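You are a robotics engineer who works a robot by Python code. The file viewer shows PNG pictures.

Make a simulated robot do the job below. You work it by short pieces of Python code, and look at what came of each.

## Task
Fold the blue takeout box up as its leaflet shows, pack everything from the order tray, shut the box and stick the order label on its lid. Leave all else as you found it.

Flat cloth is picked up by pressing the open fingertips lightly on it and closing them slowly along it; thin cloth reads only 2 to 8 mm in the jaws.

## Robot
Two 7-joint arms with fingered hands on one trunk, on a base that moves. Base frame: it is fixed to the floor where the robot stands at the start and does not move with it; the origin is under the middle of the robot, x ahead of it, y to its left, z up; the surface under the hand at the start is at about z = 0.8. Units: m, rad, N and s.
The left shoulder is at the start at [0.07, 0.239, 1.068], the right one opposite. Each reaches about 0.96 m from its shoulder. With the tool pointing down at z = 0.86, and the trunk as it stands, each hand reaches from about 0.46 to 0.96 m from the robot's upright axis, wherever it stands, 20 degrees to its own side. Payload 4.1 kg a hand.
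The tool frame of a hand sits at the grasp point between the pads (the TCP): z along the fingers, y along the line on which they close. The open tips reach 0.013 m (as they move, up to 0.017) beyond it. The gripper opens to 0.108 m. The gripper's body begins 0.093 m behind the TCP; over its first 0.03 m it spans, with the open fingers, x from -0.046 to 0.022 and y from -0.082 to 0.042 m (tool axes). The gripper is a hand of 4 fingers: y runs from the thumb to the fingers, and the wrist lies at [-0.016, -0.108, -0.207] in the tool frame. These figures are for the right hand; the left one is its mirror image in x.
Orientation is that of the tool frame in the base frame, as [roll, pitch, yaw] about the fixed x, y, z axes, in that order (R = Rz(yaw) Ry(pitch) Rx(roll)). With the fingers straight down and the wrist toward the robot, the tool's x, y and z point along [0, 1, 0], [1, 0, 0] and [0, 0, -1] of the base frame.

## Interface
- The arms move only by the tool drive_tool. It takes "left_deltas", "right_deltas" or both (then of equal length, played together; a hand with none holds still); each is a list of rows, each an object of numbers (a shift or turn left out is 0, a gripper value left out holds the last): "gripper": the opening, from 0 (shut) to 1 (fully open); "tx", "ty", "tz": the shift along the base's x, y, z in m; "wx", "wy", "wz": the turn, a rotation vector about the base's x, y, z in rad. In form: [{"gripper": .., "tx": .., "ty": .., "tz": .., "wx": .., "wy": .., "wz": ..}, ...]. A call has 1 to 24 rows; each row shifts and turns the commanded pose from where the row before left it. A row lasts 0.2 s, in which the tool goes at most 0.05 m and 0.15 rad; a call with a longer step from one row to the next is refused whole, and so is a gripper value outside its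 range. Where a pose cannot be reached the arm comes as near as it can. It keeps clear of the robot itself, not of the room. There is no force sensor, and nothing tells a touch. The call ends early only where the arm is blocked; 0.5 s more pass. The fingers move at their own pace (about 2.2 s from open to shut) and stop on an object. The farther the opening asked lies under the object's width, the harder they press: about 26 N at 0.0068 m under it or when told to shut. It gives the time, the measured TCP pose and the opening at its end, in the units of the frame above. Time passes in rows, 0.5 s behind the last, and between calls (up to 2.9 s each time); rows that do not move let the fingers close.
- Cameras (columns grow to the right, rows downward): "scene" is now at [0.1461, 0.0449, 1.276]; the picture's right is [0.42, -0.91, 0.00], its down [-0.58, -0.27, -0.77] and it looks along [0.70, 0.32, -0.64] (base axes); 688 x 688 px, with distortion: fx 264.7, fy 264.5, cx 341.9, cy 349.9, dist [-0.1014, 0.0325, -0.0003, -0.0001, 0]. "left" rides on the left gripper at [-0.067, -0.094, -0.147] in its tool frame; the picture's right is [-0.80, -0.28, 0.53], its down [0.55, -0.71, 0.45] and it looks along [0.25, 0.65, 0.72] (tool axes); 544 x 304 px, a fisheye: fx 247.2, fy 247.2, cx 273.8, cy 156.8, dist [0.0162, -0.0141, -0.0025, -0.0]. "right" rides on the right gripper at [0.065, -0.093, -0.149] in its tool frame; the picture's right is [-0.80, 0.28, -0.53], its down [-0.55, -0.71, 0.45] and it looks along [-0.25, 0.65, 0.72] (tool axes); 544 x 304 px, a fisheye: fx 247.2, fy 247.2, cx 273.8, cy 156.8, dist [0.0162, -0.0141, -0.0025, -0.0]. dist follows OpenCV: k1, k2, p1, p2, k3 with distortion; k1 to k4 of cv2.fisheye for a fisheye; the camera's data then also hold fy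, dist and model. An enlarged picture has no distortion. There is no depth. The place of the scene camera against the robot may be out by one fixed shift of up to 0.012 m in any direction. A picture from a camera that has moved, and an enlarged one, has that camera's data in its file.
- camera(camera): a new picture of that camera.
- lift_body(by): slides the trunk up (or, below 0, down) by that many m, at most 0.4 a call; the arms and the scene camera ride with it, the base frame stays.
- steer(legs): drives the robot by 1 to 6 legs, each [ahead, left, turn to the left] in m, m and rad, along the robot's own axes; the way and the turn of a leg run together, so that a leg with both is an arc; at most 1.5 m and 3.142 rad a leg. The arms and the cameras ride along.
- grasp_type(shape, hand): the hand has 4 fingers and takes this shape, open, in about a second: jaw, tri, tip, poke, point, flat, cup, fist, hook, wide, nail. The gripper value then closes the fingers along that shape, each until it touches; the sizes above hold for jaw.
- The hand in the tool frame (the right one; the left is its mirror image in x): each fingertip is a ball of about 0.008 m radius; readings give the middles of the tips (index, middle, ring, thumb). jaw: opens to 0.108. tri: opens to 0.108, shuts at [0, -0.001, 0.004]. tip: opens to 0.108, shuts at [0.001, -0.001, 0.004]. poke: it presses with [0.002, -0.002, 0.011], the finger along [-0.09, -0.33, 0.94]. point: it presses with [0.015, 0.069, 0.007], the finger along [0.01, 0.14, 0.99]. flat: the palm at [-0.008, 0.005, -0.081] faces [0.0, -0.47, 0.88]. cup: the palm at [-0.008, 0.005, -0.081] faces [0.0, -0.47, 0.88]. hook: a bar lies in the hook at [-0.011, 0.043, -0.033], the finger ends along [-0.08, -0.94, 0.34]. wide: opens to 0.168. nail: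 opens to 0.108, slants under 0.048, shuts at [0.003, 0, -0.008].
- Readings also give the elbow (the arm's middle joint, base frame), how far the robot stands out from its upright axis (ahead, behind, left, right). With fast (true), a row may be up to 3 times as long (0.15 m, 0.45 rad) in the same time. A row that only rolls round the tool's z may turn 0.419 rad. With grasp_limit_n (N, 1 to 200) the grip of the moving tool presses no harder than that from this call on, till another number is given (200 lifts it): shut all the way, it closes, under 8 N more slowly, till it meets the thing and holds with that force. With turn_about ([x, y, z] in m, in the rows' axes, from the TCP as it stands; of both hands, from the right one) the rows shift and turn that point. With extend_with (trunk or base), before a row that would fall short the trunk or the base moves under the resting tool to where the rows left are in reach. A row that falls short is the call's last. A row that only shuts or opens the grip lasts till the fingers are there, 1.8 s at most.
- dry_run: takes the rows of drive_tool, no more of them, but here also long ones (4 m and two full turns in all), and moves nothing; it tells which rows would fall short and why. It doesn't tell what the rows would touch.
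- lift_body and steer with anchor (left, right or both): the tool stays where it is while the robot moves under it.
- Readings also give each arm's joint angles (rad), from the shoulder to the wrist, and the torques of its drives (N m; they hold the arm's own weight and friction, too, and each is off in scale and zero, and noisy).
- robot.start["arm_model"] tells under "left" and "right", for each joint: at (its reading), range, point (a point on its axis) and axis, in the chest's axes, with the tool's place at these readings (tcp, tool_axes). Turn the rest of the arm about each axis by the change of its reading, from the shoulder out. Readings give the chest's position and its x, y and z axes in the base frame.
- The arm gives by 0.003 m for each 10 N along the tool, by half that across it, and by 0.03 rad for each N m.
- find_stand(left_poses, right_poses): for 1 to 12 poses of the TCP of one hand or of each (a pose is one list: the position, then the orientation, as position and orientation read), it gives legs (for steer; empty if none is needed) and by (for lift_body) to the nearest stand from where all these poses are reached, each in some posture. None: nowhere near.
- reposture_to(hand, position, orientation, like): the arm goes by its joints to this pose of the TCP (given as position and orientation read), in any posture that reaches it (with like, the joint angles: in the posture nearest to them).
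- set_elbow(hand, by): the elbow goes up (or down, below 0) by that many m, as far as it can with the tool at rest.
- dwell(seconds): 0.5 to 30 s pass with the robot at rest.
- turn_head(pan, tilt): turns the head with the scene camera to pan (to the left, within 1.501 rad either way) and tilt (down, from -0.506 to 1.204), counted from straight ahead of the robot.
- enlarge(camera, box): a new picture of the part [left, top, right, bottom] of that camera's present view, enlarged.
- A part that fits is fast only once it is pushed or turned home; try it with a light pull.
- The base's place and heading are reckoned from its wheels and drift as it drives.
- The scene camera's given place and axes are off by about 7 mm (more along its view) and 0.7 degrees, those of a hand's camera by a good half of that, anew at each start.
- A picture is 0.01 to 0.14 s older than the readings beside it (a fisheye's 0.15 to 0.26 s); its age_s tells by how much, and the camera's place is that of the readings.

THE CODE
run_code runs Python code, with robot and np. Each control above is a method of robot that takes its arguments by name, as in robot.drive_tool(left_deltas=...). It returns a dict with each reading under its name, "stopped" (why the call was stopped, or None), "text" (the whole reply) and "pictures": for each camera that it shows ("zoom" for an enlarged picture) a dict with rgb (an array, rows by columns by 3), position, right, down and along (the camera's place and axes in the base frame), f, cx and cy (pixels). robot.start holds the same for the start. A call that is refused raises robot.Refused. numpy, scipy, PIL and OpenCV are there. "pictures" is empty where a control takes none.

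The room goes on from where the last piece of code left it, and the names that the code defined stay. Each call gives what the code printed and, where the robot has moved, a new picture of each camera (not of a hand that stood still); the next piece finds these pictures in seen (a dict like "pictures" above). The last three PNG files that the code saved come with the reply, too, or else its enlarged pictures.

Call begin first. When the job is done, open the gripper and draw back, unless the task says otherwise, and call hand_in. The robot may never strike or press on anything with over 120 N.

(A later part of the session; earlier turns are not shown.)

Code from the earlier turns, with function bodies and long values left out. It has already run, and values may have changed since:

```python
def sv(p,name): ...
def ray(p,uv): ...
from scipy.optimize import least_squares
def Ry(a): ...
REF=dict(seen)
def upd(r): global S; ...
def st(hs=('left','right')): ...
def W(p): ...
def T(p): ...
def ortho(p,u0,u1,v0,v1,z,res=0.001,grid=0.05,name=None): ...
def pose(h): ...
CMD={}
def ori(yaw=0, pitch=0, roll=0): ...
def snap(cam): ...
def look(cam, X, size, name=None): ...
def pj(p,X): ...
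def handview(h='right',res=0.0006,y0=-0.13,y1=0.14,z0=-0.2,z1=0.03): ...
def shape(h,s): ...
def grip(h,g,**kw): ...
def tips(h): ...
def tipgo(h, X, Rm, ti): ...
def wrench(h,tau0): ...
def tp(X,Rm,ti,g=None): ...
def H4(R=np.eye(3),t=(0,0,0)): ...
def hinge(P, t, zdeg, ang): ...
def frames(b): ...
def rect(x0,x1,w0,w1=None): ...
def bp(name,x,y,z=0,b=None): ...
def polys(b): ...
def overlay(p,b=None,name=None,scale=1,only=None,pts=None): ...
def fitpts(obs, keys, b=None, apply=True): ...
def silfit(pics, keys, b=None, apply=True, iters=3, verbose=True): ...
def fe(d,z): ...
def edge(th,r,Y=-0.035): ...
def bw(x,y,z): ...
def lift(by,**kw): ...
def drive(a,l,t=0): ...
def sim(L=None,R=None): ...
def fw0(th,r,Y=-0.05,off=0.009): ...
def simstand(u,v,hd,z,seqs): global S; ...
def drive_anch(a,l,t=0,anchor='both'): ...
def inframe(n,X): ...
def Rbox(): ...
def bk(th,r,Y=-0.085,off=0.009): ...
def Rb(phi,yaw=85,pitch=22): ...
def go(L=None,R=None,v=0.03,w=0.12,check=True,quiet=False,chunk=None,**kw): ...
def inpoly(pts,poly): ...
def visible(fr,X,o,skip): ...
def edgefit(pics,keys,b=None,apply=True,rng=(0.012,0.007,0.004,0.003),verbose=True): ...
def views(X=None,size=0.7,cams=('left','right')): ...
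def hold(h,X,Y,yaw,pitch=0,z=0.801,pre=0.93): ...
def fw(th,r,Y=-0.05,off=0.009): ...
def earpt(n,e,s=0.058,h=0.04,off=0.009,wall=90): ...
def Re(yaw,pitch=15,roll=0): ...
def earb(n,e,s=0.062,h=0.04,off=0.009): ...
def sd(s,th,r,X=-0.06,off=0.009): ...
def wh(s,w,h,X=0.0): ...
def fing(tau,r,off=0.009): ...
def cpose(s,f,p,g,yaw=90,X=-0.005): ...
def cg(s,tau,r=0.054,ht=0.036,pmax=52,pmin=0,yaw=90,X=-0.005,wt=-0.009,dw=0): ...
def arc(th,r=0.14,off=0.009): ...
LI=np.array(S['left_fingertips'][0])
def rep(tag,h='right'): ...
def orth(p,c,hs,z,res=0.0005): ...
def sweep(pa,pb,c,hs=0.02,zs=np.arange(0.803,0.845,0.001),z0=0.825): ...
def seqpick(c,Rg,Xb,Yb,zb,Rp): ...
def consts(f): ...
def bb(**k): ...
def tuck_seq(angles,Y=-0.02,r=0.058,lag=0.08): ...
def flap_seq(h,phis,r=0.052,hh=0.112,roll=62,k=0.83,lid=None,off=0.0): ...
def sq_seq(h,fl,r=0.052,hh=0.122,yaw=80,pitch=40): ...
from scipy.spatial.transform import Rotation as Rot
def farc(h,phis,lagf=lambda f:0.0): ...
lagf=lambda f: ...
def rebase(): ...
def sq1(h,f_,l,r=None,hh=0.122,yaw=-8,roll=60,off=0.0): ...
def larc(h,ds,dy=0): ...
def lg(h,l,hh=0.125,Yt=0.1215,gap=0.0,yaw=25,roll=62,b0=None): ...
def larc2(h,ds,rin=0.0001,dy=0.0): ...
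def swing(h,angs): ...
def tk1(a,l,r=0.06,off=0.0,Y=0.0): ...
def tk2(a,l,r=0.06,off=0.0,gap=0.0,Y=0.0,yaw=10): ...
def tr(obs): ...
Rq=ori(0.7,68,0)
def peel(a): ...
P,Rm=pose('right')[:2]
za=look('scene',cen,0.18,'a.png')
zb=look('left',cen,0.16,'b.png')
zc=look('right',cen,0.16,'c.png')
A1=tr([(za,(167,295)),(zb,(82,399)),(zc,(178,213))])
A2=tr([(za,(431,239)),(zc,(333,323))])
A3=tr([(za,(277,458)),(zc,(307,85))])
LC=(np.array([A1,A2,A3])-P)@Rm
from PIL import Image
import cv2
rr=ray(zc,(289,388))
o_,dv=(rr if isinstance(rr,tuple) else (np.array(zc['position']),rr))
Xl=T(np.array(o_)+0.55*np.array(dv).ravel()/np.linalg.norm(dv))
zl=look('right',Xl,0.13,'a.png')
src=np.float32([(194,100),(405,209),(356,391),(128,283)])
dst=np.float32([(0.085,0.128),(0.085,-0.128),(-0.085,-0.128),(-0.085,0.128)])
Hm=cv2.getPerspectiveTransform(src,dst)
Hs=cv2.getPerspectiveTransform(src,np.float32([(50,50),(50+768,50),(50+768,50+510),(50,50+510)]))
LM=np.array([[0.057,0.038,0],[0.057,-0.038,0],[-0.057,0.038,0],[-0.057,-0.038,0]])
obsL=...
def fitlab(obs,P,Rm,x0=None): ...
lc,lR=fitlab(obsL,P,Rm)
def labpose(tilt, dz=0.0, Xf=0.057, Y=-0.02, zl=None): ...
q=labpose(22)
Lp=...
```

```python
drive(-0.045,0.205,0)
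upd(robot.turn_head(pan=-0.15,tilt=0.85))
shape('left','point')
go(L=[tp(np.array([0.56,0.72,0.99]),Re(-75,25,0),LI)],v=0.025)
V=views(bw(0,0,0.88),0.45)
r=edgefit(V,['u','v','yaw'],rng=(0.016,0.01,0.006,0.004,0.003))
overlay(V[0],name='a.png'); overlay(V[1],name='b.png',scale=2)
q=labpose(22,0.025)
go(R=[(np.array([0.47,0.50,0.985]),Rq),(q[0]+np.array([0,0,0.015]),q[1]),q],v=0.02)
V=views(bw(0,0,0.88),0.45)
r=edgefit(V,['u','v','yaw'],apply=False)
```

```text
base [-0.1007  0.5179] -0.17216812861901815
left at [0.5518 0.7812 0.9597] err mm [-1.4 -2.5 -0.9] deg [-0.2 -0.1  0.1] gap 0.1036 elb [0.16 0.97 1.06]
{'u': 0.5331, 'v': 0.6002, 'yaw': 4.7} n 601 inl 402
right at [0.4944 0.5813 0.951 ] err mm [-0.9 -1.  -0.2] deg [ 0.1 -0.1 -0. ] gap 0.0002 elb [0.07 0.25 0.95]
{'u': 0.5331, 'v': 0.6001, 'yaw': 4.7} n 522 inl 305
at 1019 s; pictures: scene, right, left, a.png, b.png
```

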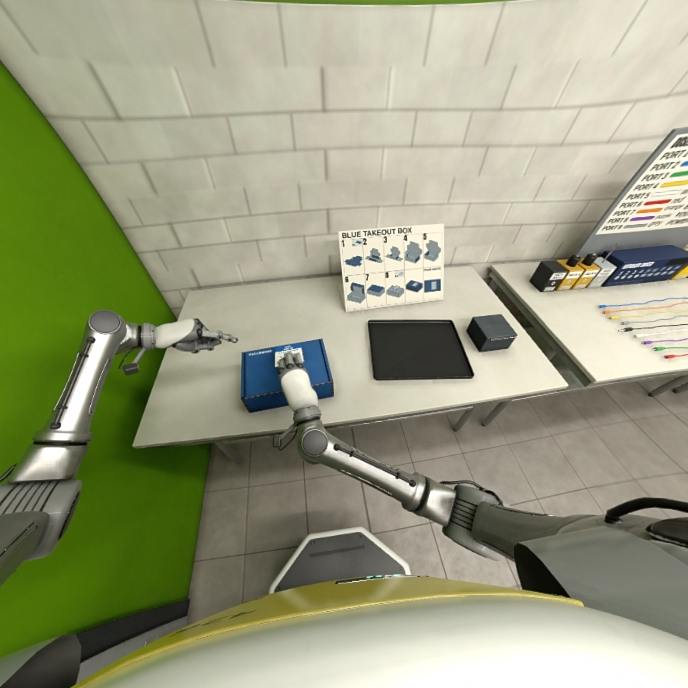

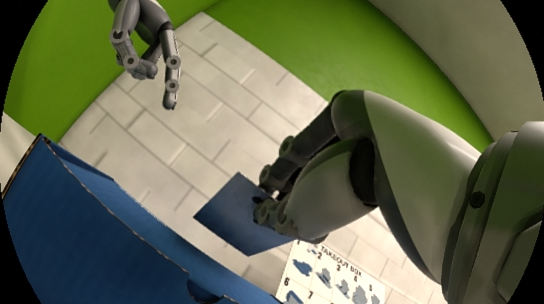

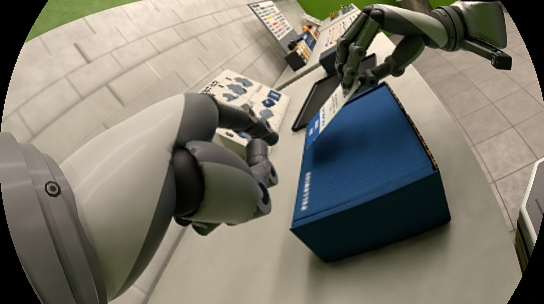

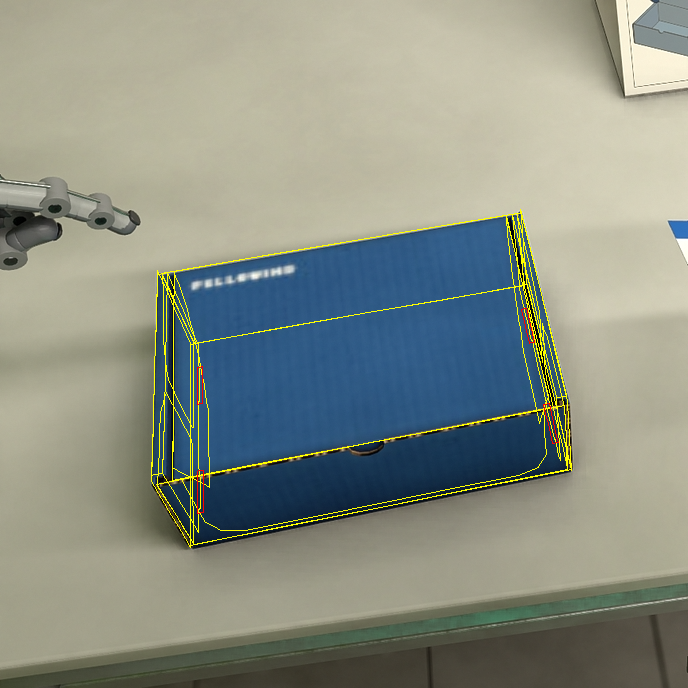

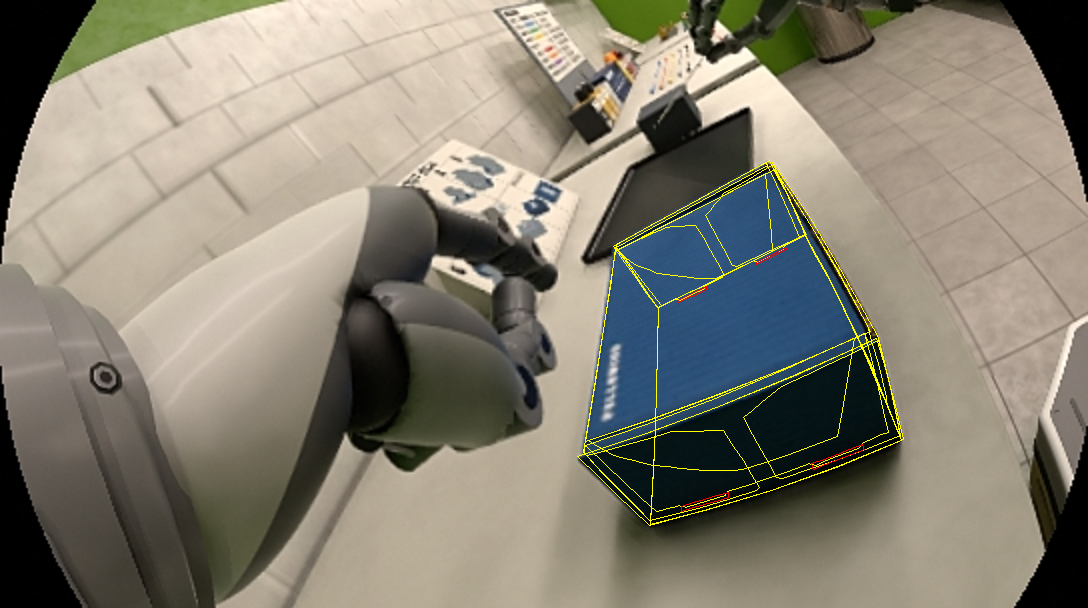

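```python
q=labpose(21,0.006)
go(R=[q],L=[tp(np.array([0.575,0.67,0.96]),Re(-75,8,0),LI)],v=0.012)
P,Rm=pose('right')[:2]
pred=P+((LM@lR.T)+lc)@Rm.T
print(inframe('base',pred).round(4))
def mark(z,name,extra=None):
    im=np.array(z['rgb']).copy()
    for X in pred:
        u_=np.array(pj(z,X)).ravel(); cv2.circle(im,(int(round(u_[0])),int(round(u_[1]))),4,(255,0,0),1)
    tg=[bw(x,y-0.02,0.8845+(x-0.08)*0.02) for x,y in [(0.057,0.038),(0.057,-0.038),(-0.057,-0.038),(-0.057,0.038)]]
    pts=np.array([np.array(pj(z,X)).ravel() for X in tg]).round().astype(np.int32)
    cv2.polylines(im,[pts],True,(255,255,0),1)
    Image.fromarray(im).save(name)
za=look('scene',bw(0.01,-0.02,0.895),0.17); mark(za,'a.png')
zb=look('left',bw(0.0,-0.02,0.90),0.17); mark(zb,'b.png')
zc=look('right',bw(0.0,-0.02,0.90),0.17); mark(zc,'c.png')
```

```text
left at [0.5671 0.7376 0.9511] err mm [ 0.5 -1.7  1.1] deg [ 0.  -0.1  0.1] gap 0.1036 elb [0.2  0.95 1.08]
right at [0.4939 0.5833 0.9294] err mm [-0.6  1.1 -1.1] deg [-0.2  0.   0.1] gap 0.0002 elb [0.07 0.25 0.95]
[[ 0.0564  0.0191  0.0883]
 [ 0.0565 -0.0569  0.0885]
 [-0.05    0.0191  0.1292]
 [-0.0499 -0.0569  0.1294]]
at 1021 s; pictures: scene, right, left, a.png, b.png, c.png
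```

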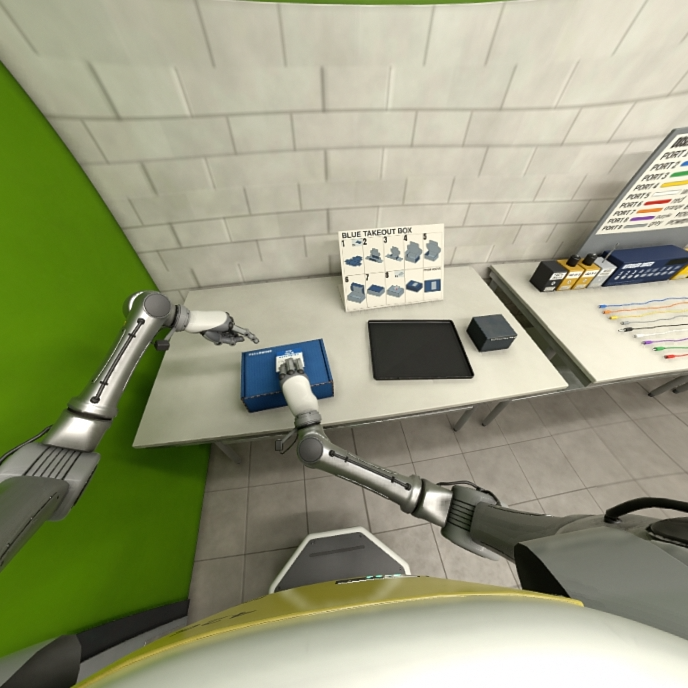

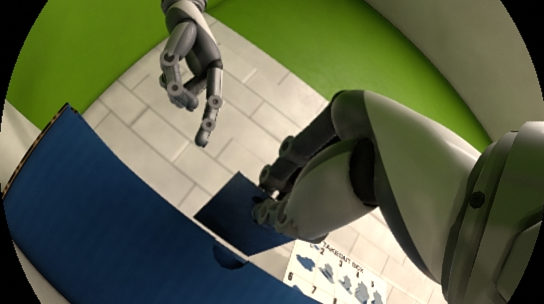

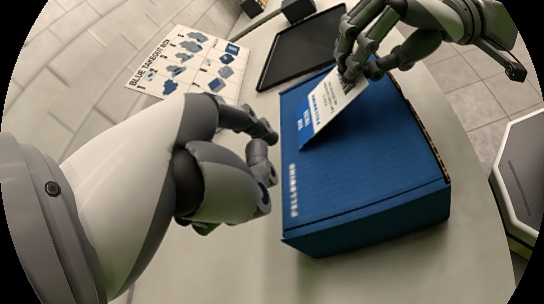

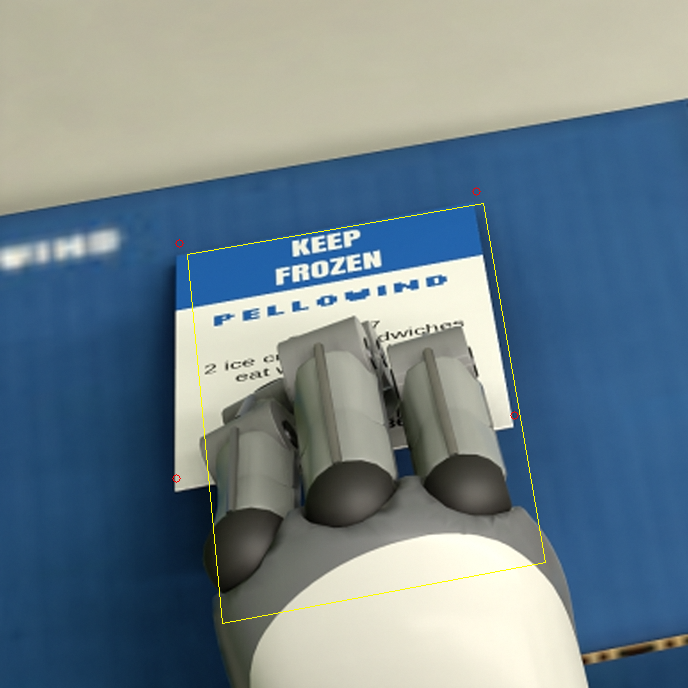

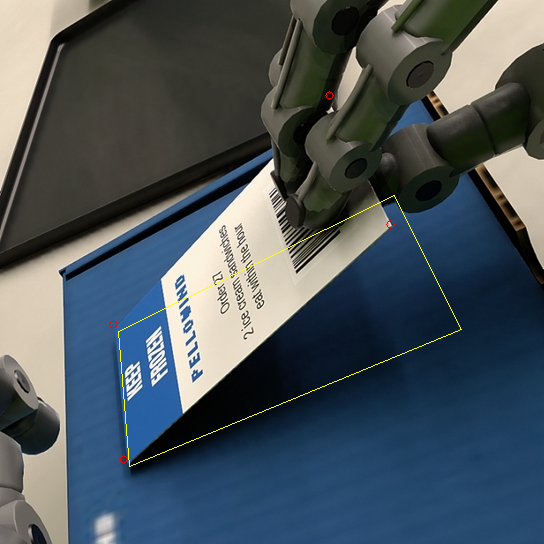

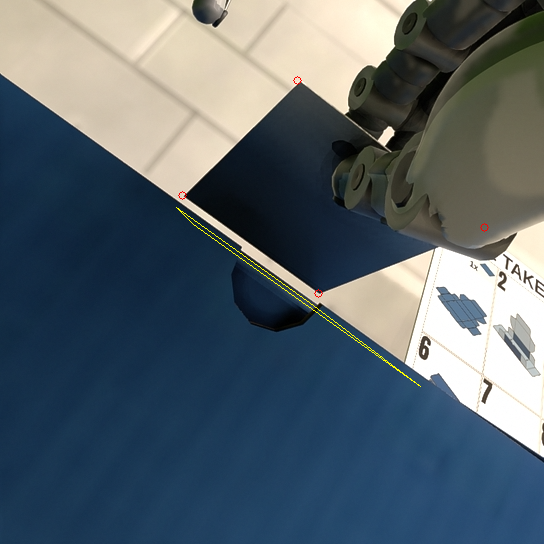

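```python
go(R=[labpose(21,0.002),labpose(20,0.0005),labpose(18,-0.001),labpose(17,-0.002)],v=0.003,w=0.03)
Rlp=Re(-75,8,0)
go(L=[tp(bw(0.047,0.0,0.93),Rlp,LI),tp(bw(0.047,-0.02,0.905),Rlp,LI)],v=0.012)
P,Rm=pose('right')[:2]; pred=P+((LM@lR.T)+lc)@Rm.T
zc=look('right',bw(0.0,-0.02,0.90),0.17); mark(zc,'c.png')
za=look('scene',bw(0.01,-0.02,0.895),0.17); mark(za,'a.png')
zb=look('left',bw(0.0,-0.02,0.90),0.17); mark(zb,'b.png')
print(inframe('base',tips('left')).round(4),inframe('base',tips('right')).round(4))
```

```text
right at [0.4921 0.5812 0.916 ] err mm [ 0.1 -0.8  0.4] deg [-0.1  0.1 -0. ] gap 0.0002 elb [0.07 0.26 0.95]
left at [0.571  0.6522 0.8943] err mm [-2.1 -1.2 -0.7] deg [ 0.1 -0.1  0.1] gap 0.1036 elb [0.21 0.89 1.05]
[[ 0.044  -0.0195  0.1027]
 [ 0.0475  0.0684  0.151 ]
 [ 0.0632  0.0743  0.1595]
 [ 0.0389  0.0163  0.1274]] [[-0.0386 -0.0053  0.1168]
 [-0.0385 -0.0249  0.1183]
 [-0.0413 -0.0419  0.1196]
 [-0.0422 -0.015   0.1053]]
at 1027 s; pictures: scene, right, left, c.png, a.png, b.png
```

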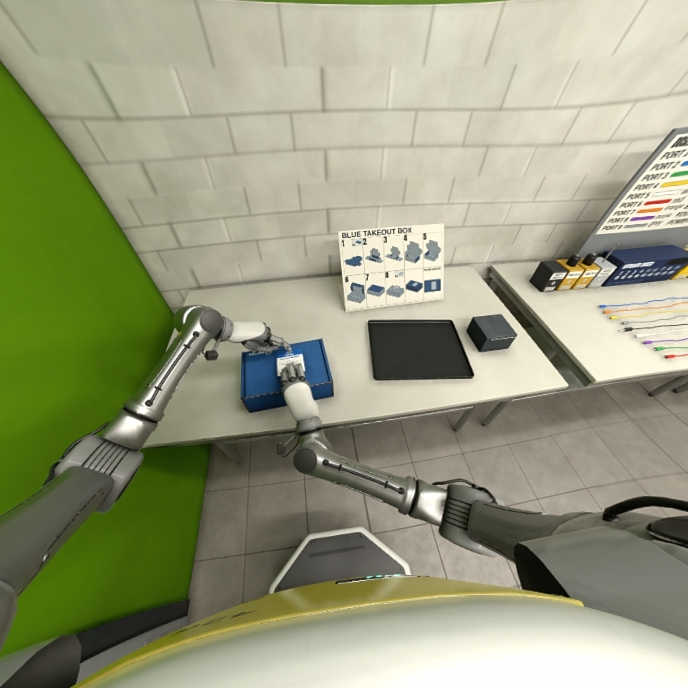

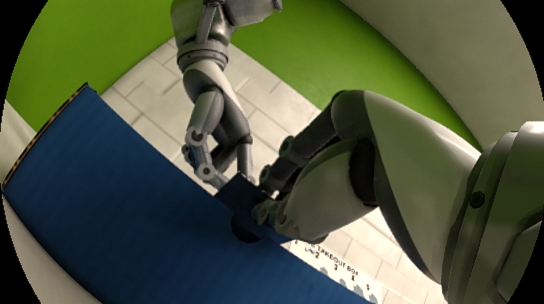

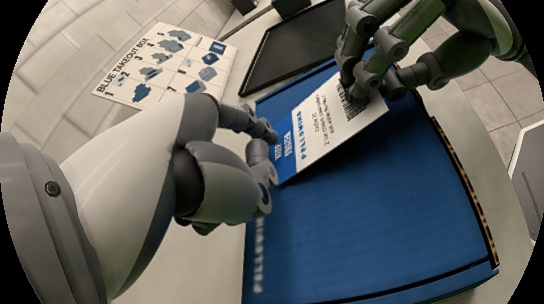

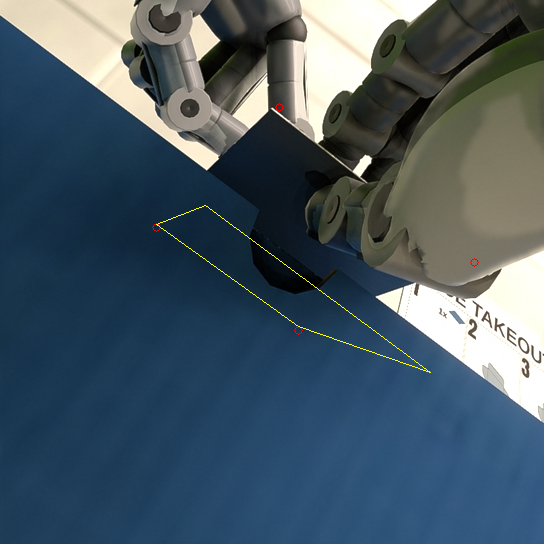

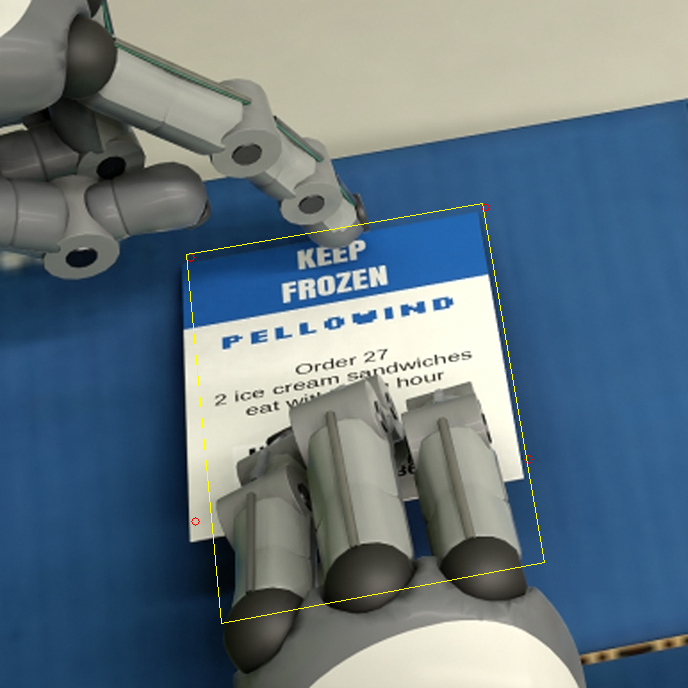

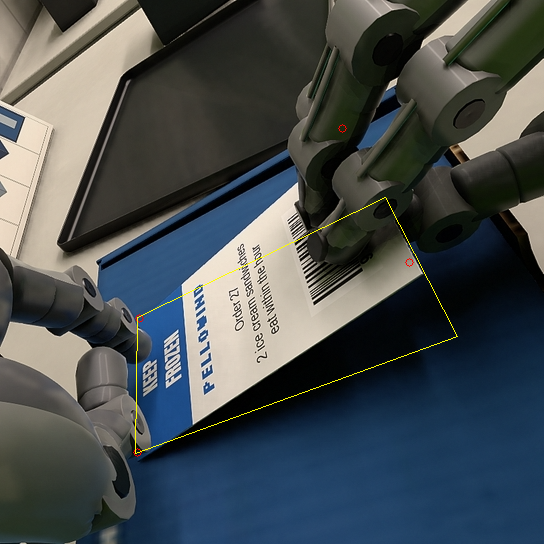

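```python
eX=bw(1,0,0)-bw(0,0,0); eY=bw(0,1,0)-bw(0,0,0)
go(L=[tp(bw(0.047,-0.02,0.896),Rlp,LI),tp(bw(0.047,-0.02,0.8905),Rlp,LI)],v=0.003)
print(inframe('base',tips('left')[0]).round(4))
zb=look('left',bw(0.0,-0.02,0.90),0.17); mark(zb,'a.png')
c=CMD['right']
go(R=[(c[0]+np.array([0,0,0.002]),c[1],0.08),(c[0]+np.array([0,0,0.004]),c[1],0.16)],v=0.001)
upd(robot.dwell(seconds=0.6))
print(inframe('base',tips('right')).round(4))
go(R=[(c[0]-0.02*eX+np.array([0,0,0.005]),c[1]),(c[0]-0.05*eX+np.array([0,0,0.012]),c[1])],v=0.005)
za=look('scene',bw(0.0,-0.02,0.89),0.2); mark(za,'b.png')
zb=look('left',bw(0.0,-0.02,0.89),0.17); mark(zb,'c.png')
```

```text
left at [0.5735 0.6528 0.8826] err mm [ 0.3 -0.6  2.1] deg [-0.6 -0.2  0. ] gap 0.0003 elb [0.21 0.89 1.05]
[[ 0.0478 -0.0212  0.0926]]
right at [0.491  0.5808 0.9194] err mm [-1.  -1.2 -0.2] deg [-0.   0.1 -0.1] gap 0.018 elb [0.07 0.26 0.95]
[[-0.0366 -0.0047  0.1321]
 [-0.0348 -0.024   0.1333]
 [-0.0379 -0.0409  0.1378]
 [-0.0459 -0.0198  0.0968]]
right at [0.4419 0.5777 0.9271] err mm [-0.2 -0.3 -0.5] deg [-0.   0.1 -0. ] gap 0.0171 elb [0.04 0.24 0.94]
at 1033 s; pictures: scene, right, left, a.png, b.png, c.png
```

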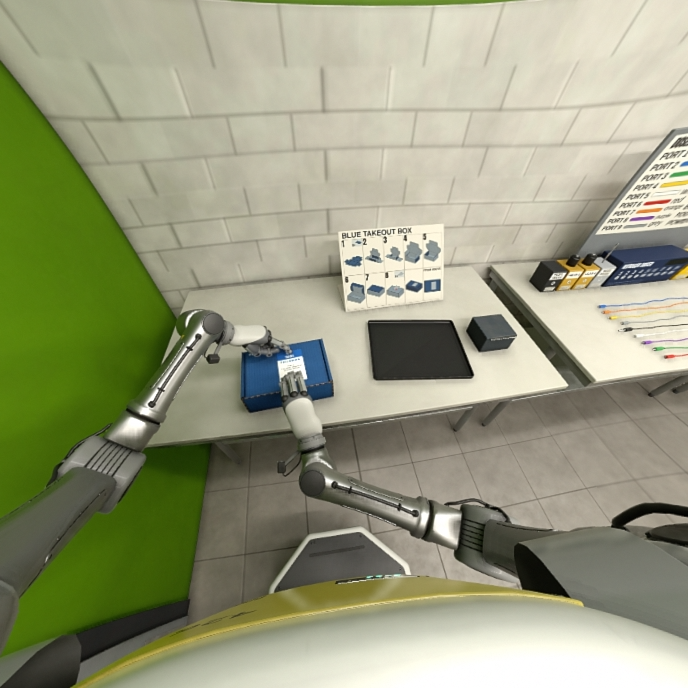

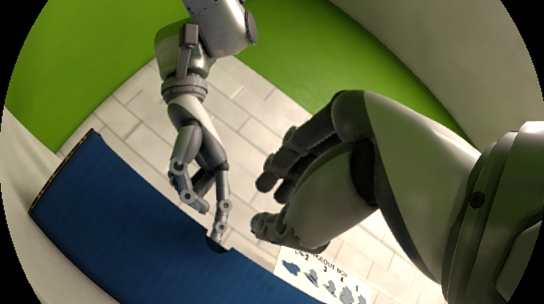

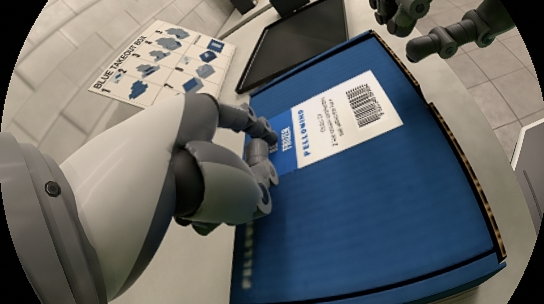

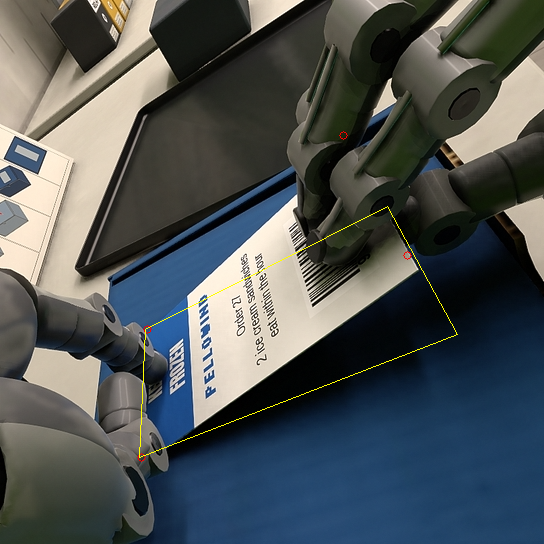

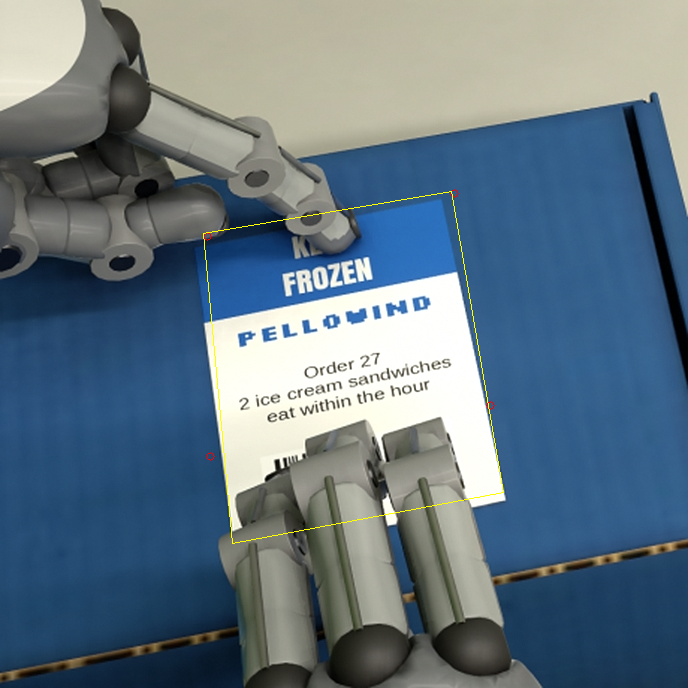

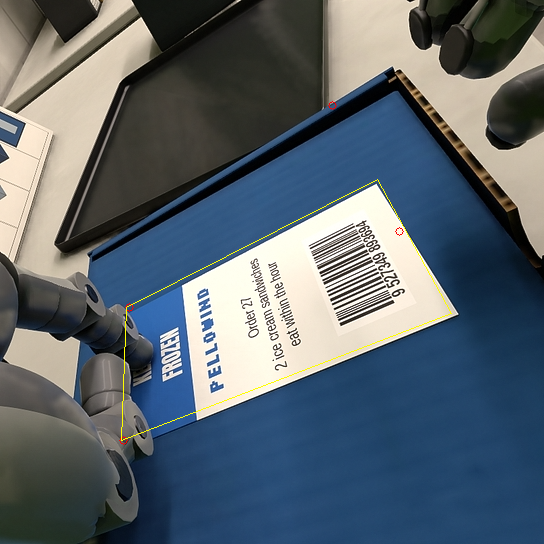

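```python
c=CMD['right']
go(R=[(c[0]+np.array([-0.01,-0.03,0.05]),c[1],0.6),(np.array([0.48,0.33,0.99]),ori(45,25,0),0.6)],v=0.025)
def zl_(X): return 0.8852+(X-0.08)*0.025+0.008
def press(X,Y,d=0.0035):
    go(L=[tp(bw(X,Y,zl_(X)+0.008),Rlp,LI)],v=0.012,quiet=True)
    go(L=[tp(bw(X,Y,zl_(X)-d),Rlp,LI)],v=0.004,quiet=True)
    upd(robot.dwell(seconds=0.5))
    t=tips('left')[0]; P,Rm=pose('left')[:2]
    print('press',X,Y,inframe('base',t).round(4).ravel(),'lag mm',((P-CMD['left'][0])*1000).round(1),'tip lag',round((t[2]-(zl_(X)-d))*1000,1))
    go(L=[tp(bw(X,Y,zl_(X)+0.008),Rlp,LI)],v=0.012,quiet=True)
c=CMD['left']
go(L=[(c[0]+np.array([0,0,-0.0015]),c[1])],v=0.003)
go(L=[(c[0]+np.array([0,0,0.011]),c[1])],v=0.01)
for X in (0.025,0.0,-0.025,-0.047): press(X,-0.0195)
za=look('scene',bw(0.0,-0.02,0.89),0.3); mark(za,'b.png')
zb=look('right',bw(0.0,-0.02,0.88),0.3); mark(zb,'c.png')
```

```text
right at [0.4814 0.3301 0.9919] err mm [1.4 0.1 1.9] deg [ 0.  -0.  -0.1] gap 0.0634 elb [ 0.22 -0.02  1.36]
left at [0.5731 0.6502 0.8813] err mm [-0.1 -3.2  2.3] deg [-0.1 -0.2  0.1] gap 0.1036 elb [0.21 0.89 1.05]
left at [0.5713 0.6506 0.8916] err mm [-1.8 -2.8  0.1] deg [ 0.2 -0.2  0.1] gap 0.1036 elb [0.21 0.89 1.05]
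press 0.025 -0.0195 [ 0.0239 -0.021   0.0884] lag mm [-2.1 -2.2  1.3] tip lag 1.1
press 0.0 -0.0195 [ 0.0002 -0.0208  0.0888] lag mm [ 0.1 -1.8  2.3] tip lag 2.1
press -0.025 -0.0195 [-0.0268 -0.0207  0.0885] lag mm [-1.5 -2.9  1.2] tip lag 2.4
press -0.047 -0.0195 [-0.0462 -0.0194  0.089 ] lag mm [ 0.2 -1.2  3.2] tip lag 3.5
at 1052 s; pictures: scene, right, left, b.png, c.png
```

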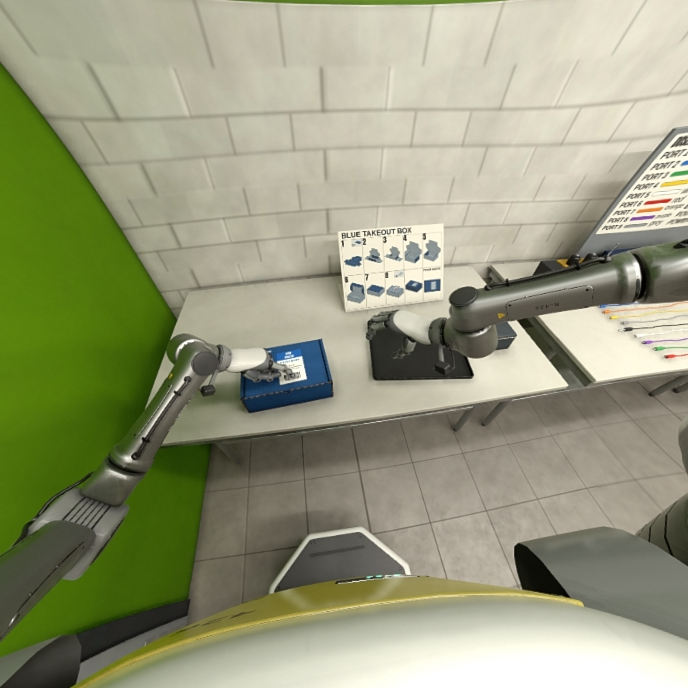

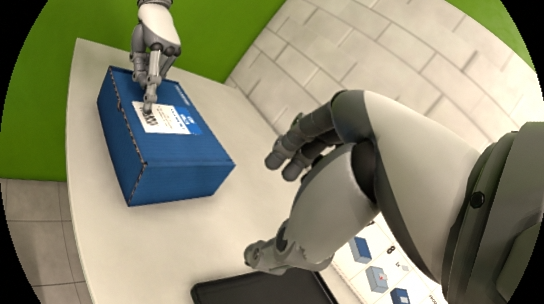

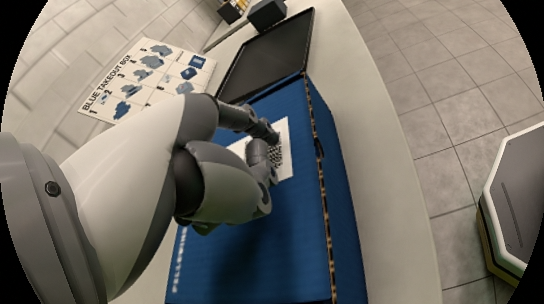

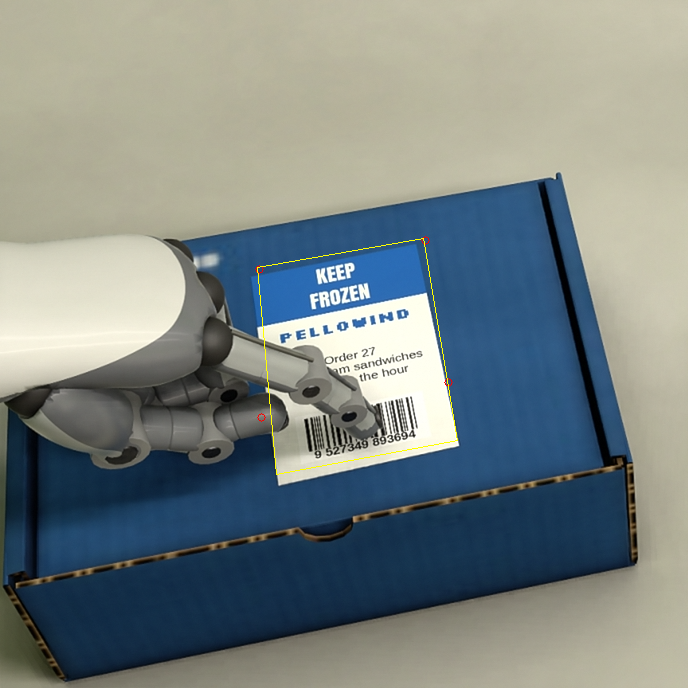

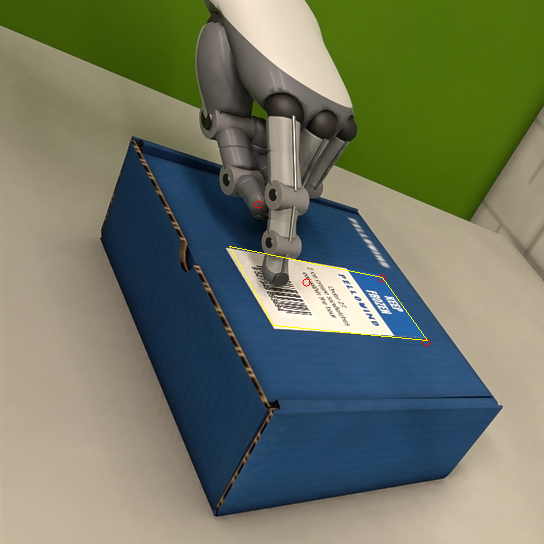

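```python
for Y,Xs in ((-0.047,(-0.047,-0.025,0.0,0.025,0.046)),(0.009,(0.046,0.025,0.0,-0.025,-0.047))):
    for X in Xs: press(X,Y,d=0.0035+0.02*max(X+0.025,0))
press(0.012,-0.0195,d=0.005); press(0.046,-0.0195,d=0.005)
c=CMD['left']
go(L=[(c[0]+np.array([0,0,0.04]),c[1]),tp(np.array([0.53,0.76,0.99]),Re(-75,25,0),LI)],v=0.025)
za=look('scene',bw(0.0,0,0.87),0.35,'a.png')
zb=look('right',bw(0.0,-0.02,0.88),0.25,'b.png')
zc=look('left',bw(0.0,0,0.88),0.3,'c.png')
```

```text
press -0.047 -0.047 [-0.0471 -0.0474  0.0876] lag mm [ 0.2 -1.8  2.2] tip lag 2.0
press -0.025 -0.047 [-0.0258 -0.0479  0.088 ] lag mm [-0.7 -2.1  2.1] tip lag 1.9
press 0.0 -0.047 [ 0.0008 -0.0467  0.0876] lag mm [ 0.4 -1.   1.8] tip lag 1.4
press 0.025 -0.047 [ 0.0252 -0.0495  0.0885] lag mm [ 0.4 -2.5  1.4] tip lag 2.2
press 0.046 -0.047 [ 0.0454 -0.0485  0.0903] lag mm [-0.4 -2.5  3.8] tip lag 3.9
press 0.046 0.009 [0.0466 0.0075 0.0898] lag mm [ 0.8 -1.   2.7] tip lag 3.3
press 0.025 0.009 [0.0233 0.0082 0.0892] lag mm [-1.9 -1.5  2.6] tip lag 2.9
press 0.0 0.009 [-0.0009  0.0083  0.0899] lag mm [-0.7 -1.7  2.9] tip lag 3.7
press -0.025 0.009 [-0.0239  0.0083  0.0891] lag mm [ 1.  -1.9  3.6] tip lag 3.0
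press -0.047 0.009 [-0.0481  0.0087  0.0878] lag mm [-1.2 -1.2  2.4] tip lag 2.3
press 0.012 -0.0195 [ 0.0122 -0.0188  0.0887] lag mm [-0.2 -0.9  2.6] tip lag 3.2
press 0.046 -0.0195 [ 0.0448 -0.02    0.091 ] lag mm [-2.1 -1.4  4.8] tip lag 4.7
left at [0.5223 0.8236 0.9636] err mm [-1.2 -0.2  3. ] deg [0.  0.1 0.2] gap 0.0001 elb [0.13 0.99 1.06]
at 1096 s; pictures: scene, left, a.png, b.png, c.png
```

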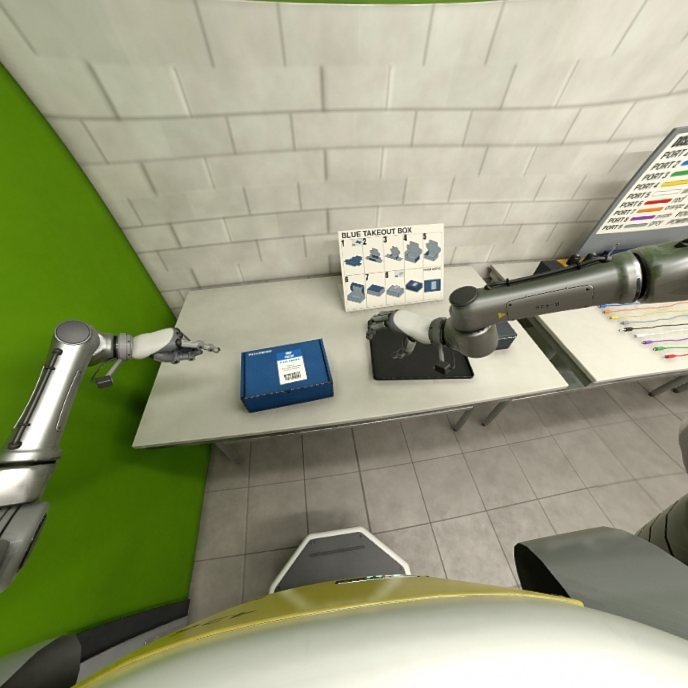

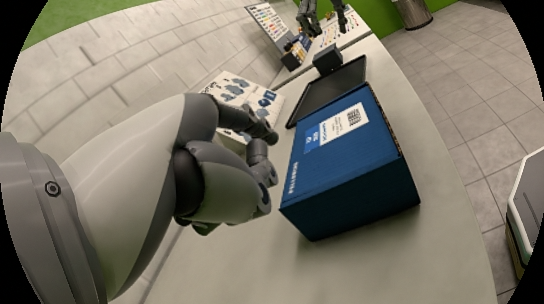

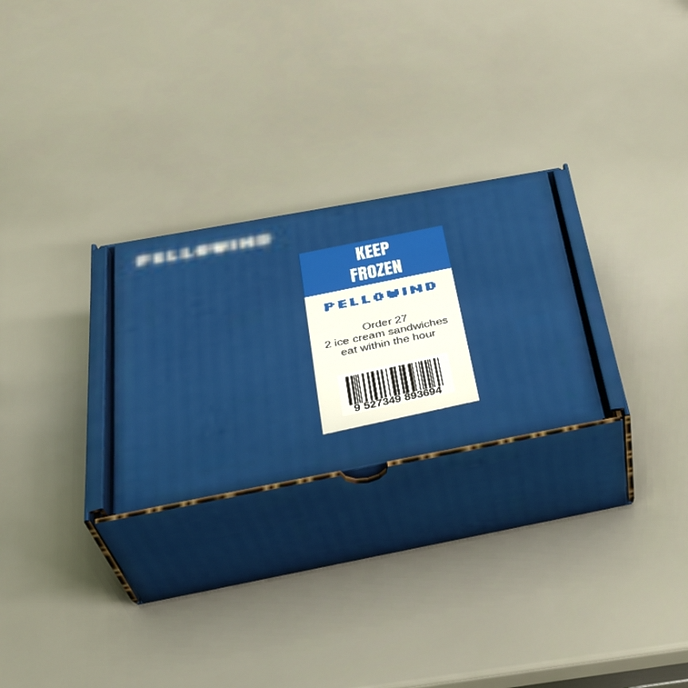

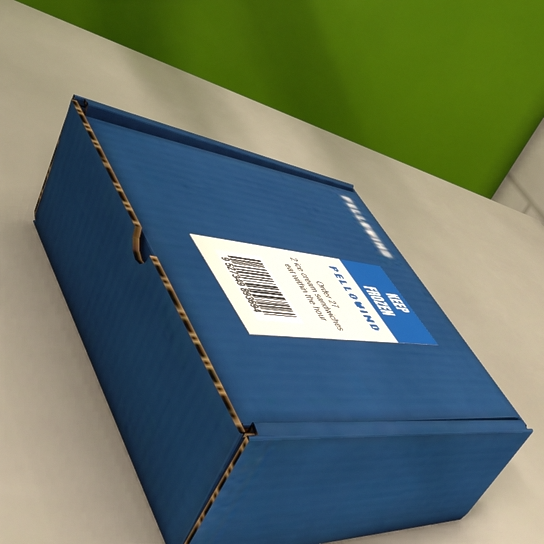

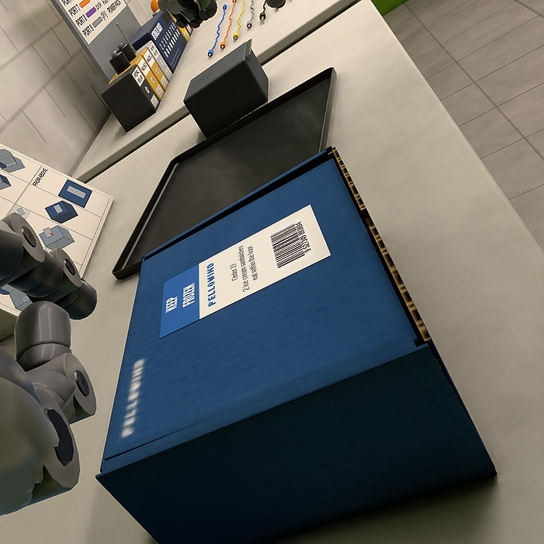

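```python
zA=look('scene',bw(0.0,-0.02,0.88),0.3)
go(L=[tp(bw(0.036,0.0,0.93),Rlp,LI)],v=0.025)
for X,Y in ((0.036,-0.002),(0.036,-0.037),(-0.011,-0.037),(-0.036,-0.037),(-0.036,-0.002),(-0.011,-0.002)): press(X,Y,d=0.0045)
# light drag on the label
z_=0.8885
go(L=[tp(bw(0.01,-0.035,0.90),Rlp,LI),tp(bw(0.01,-0.035,z_-0.0005),Rlp,LI)],v=0.005)
go(L=[tp(bw(0.01,-0.02,z_-0.0005),Rlp,LI)],v=0.003)
print(inframe('base',tips('left')[0]).round(4))
c=CMD['left']
go(L=[(c[0]+np.array([0,0,0.04]),c[1]),tp(np.array([0.53,0.76,0.99]),Re(-75,25,0),LI)],v=0.025)
V=views(bw(0,0,0.88),0.45)
r=edgefit(V,['u','v','yaw','F','B','LID'],rng=(0.016,0.01,0.006,0.004,0.003))
zB=look('scene',bw(0.0,-0.02,0.88),0.3)
sv(zA,'a.png'); sv(zB,'b.png')
```

```text
left at [0.5602 0.6716 0.9205] err mm [-0.3 -0.8  0.5] deg [-0.2 -0.1 -0.1] gap 0.0001 elb [0.21 0.92 1.06]
press 0.036 -0.002 [ 0.035  -0.0017  0.0894] lag mm [-1.2 -0.5  2.8] tip lag 2.8
press 0.036 -0.037 [ 0.0366 -0.0369  0.0907] lag mm [-0.1 -1.   3.9] tip lag 4.1
press -0.011 -0.037 [-0.0117 -0.0397  0.0878] lag mm [-0.8 -2.5  2.9] tip lag 2.3
press -0.036 -0.037 [-0.0362 -0.0377  0.0869] lag mm [-1.  -1.9  2.6] tip lag 2.1
press -0.036 -0.002 [-0.0363 -0.0034  0.0881] lag mm [-0.4 -1.8  2.9] tip lag 3.3
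press -0.011 -0.002 [-0.0117 -0.003   0.0892] lag mm [-0.9 -2.1  3.2] tip lag 3.8
left at [0.5376 0.6334 0.8801] err mm [ 0.1 -2.   2.1] deg [ 0.  0. -0.] gap 0.1036 elb [0.19 0.9  1.03]
left at [0.5353 0.6482 0.8809] err mm [-1.  -2.2  2.9] deg [-0.2 -0.1 -0. ] gap 0.0 elb [0.18 0.91 1.03]
[[ 0.0092 -0.0227  0.0901]]
left at [0.5239 0.8228 0.9597] err mm [ 0.4 -1.  -0.9] deg [0.  0.  0.2] gap 0.1037 elb [0.13 1.   1.07]
{'u': 0.5358, 'v': 0.6004, 'yaw': 4.7, 'F': 86.6, 'B': 93.6, 'LID': 86.6} n 660 inl 450
at 1129 s; pictures: scene, left, a.png, b.png
```

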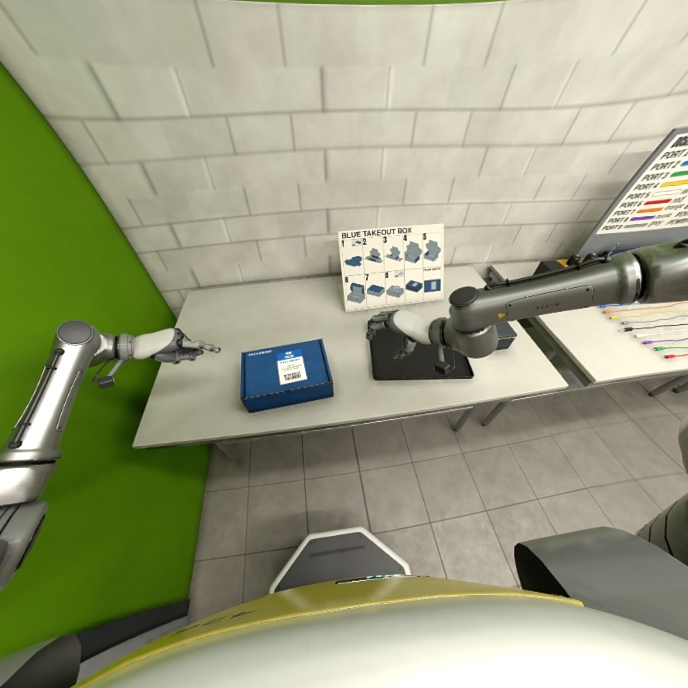

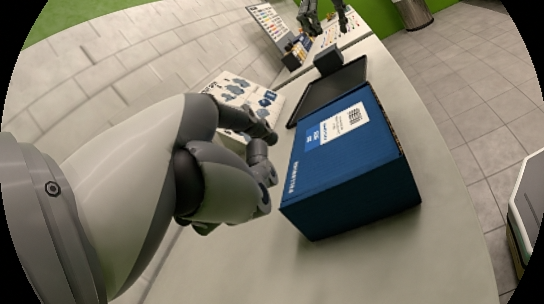

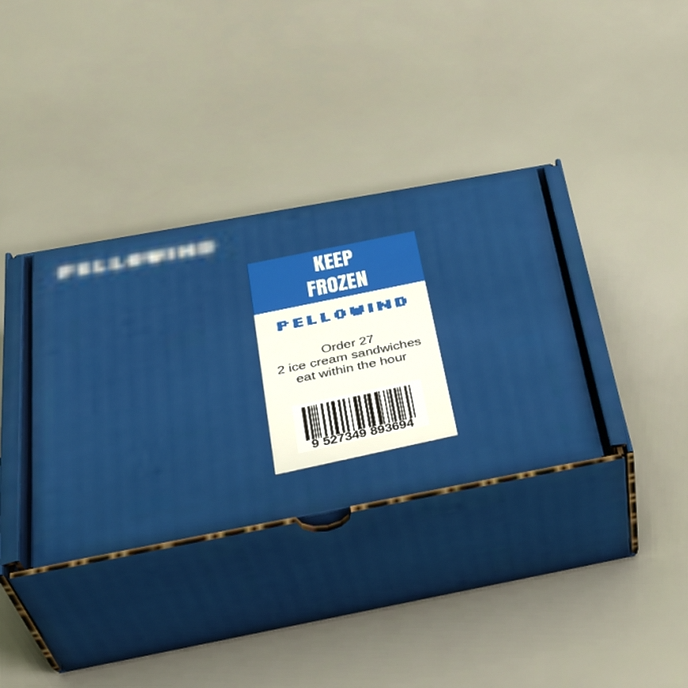

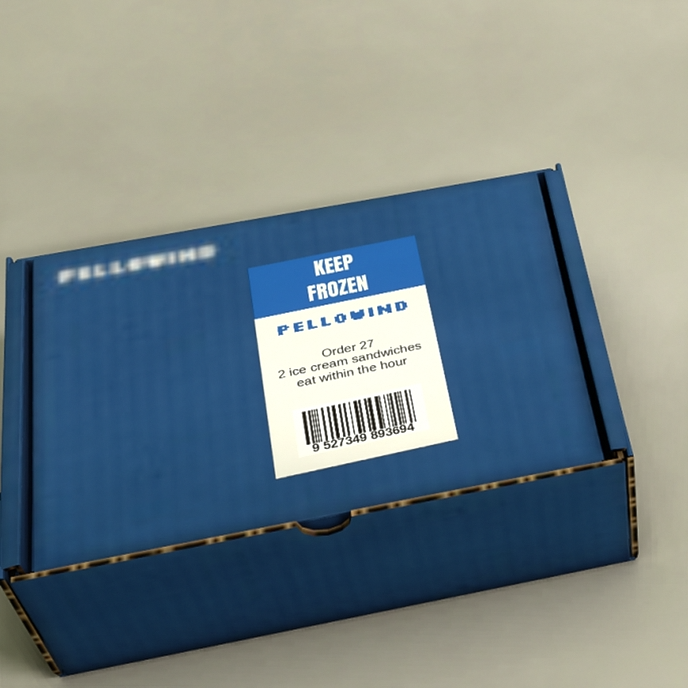

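```python
shape('left','jaw')
go(L=[(np.array([0.44,0.84,1.02]),Re(-45,20,0),1.0)],R=[(np.array([0.42,0.24,1.03]),ori(30,25,0),1.0)],v=0.025)
drive(-0.08,-0.03,0)
upd(robot.dwell(seconds=15))
p=snap('scene')
o1=ortho(p,0.33,1.05,-0.32,0.85,0.81,res=0.0015,grid=0.1,name='o1.png')
print(type(REF), list(REF.keys()) if isinstance(REF,dict) else len(REF))
try:
    ref=REF if not isinstance(REF,dict) else list(REF.values())
    for k,q_ in (REF.items() if isinstance(REF,dict) else enumerate(REF)):
        if isinstance(q_,dict) and 'rgb' in q_: print(k,np.array(q_['rgb']).shape,np.round(q_['position'],2))
except Exception as e: print(e)
o2=ortho(robot.start['pictures']['scene'],0.33,1.05,-0.32,0.85,0.81,res=0.0015,grid=0.1,name='o2.png')
z=look('scene',bw(0,0,0.86),0.35,'a.png')
st()
```

```text
elbow tucked [0.06 0.95 1.  ]
left at [0.4383 0.8374 1.0214] err mm [-1.7 -2.6  1.4] deg [-0.1  0.1  0.1] gap 0.1042 elb [0.03 0.94 0.99]
right at [0.4197 0.2393 1.0321] err mm [-0.3 -0.7  2.1] deg [ 0.3 -0.1 -0. ] gap 0.1056 elb [ 0.14 -0.06  1.43]
base [-0.1859  0.4878] -0.3440554671582653
<class 'dict'> ['scene', 'right', 'left']
scene (688, 688, 3) [0.12 0.08 1.55]
right (304, 544, 3) [0.53 0.16 1.51]
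left (304, 544, 3) [0.37 0.45 1.52]
left p [0.2025 0.8622 1.0206] e [2.792 0.004 1.054] gap 0.1042 elb [-0.22  0.89  0.99] q [ 0.08  0.48  0.24  2.24  1.06 -1.42 -0.36]
right p [0.2935 0.27   1.0308] e [ 2.703 -0.003  2.282] gap 0.1056 elb [ 0.08 -0.08  1.43] q [ 1.55  1.53 -2.08  2.38  2.78  0.55 -1.14]
out [0.614, 0.289, 0.497, 0.658] chest [-0.2662, 0.4473, 1.3204] base [-0.2722, 0.4455, 0.181]
at 1150 s; pictures: scene, right, left, o1.png, o2.png, a.png
```

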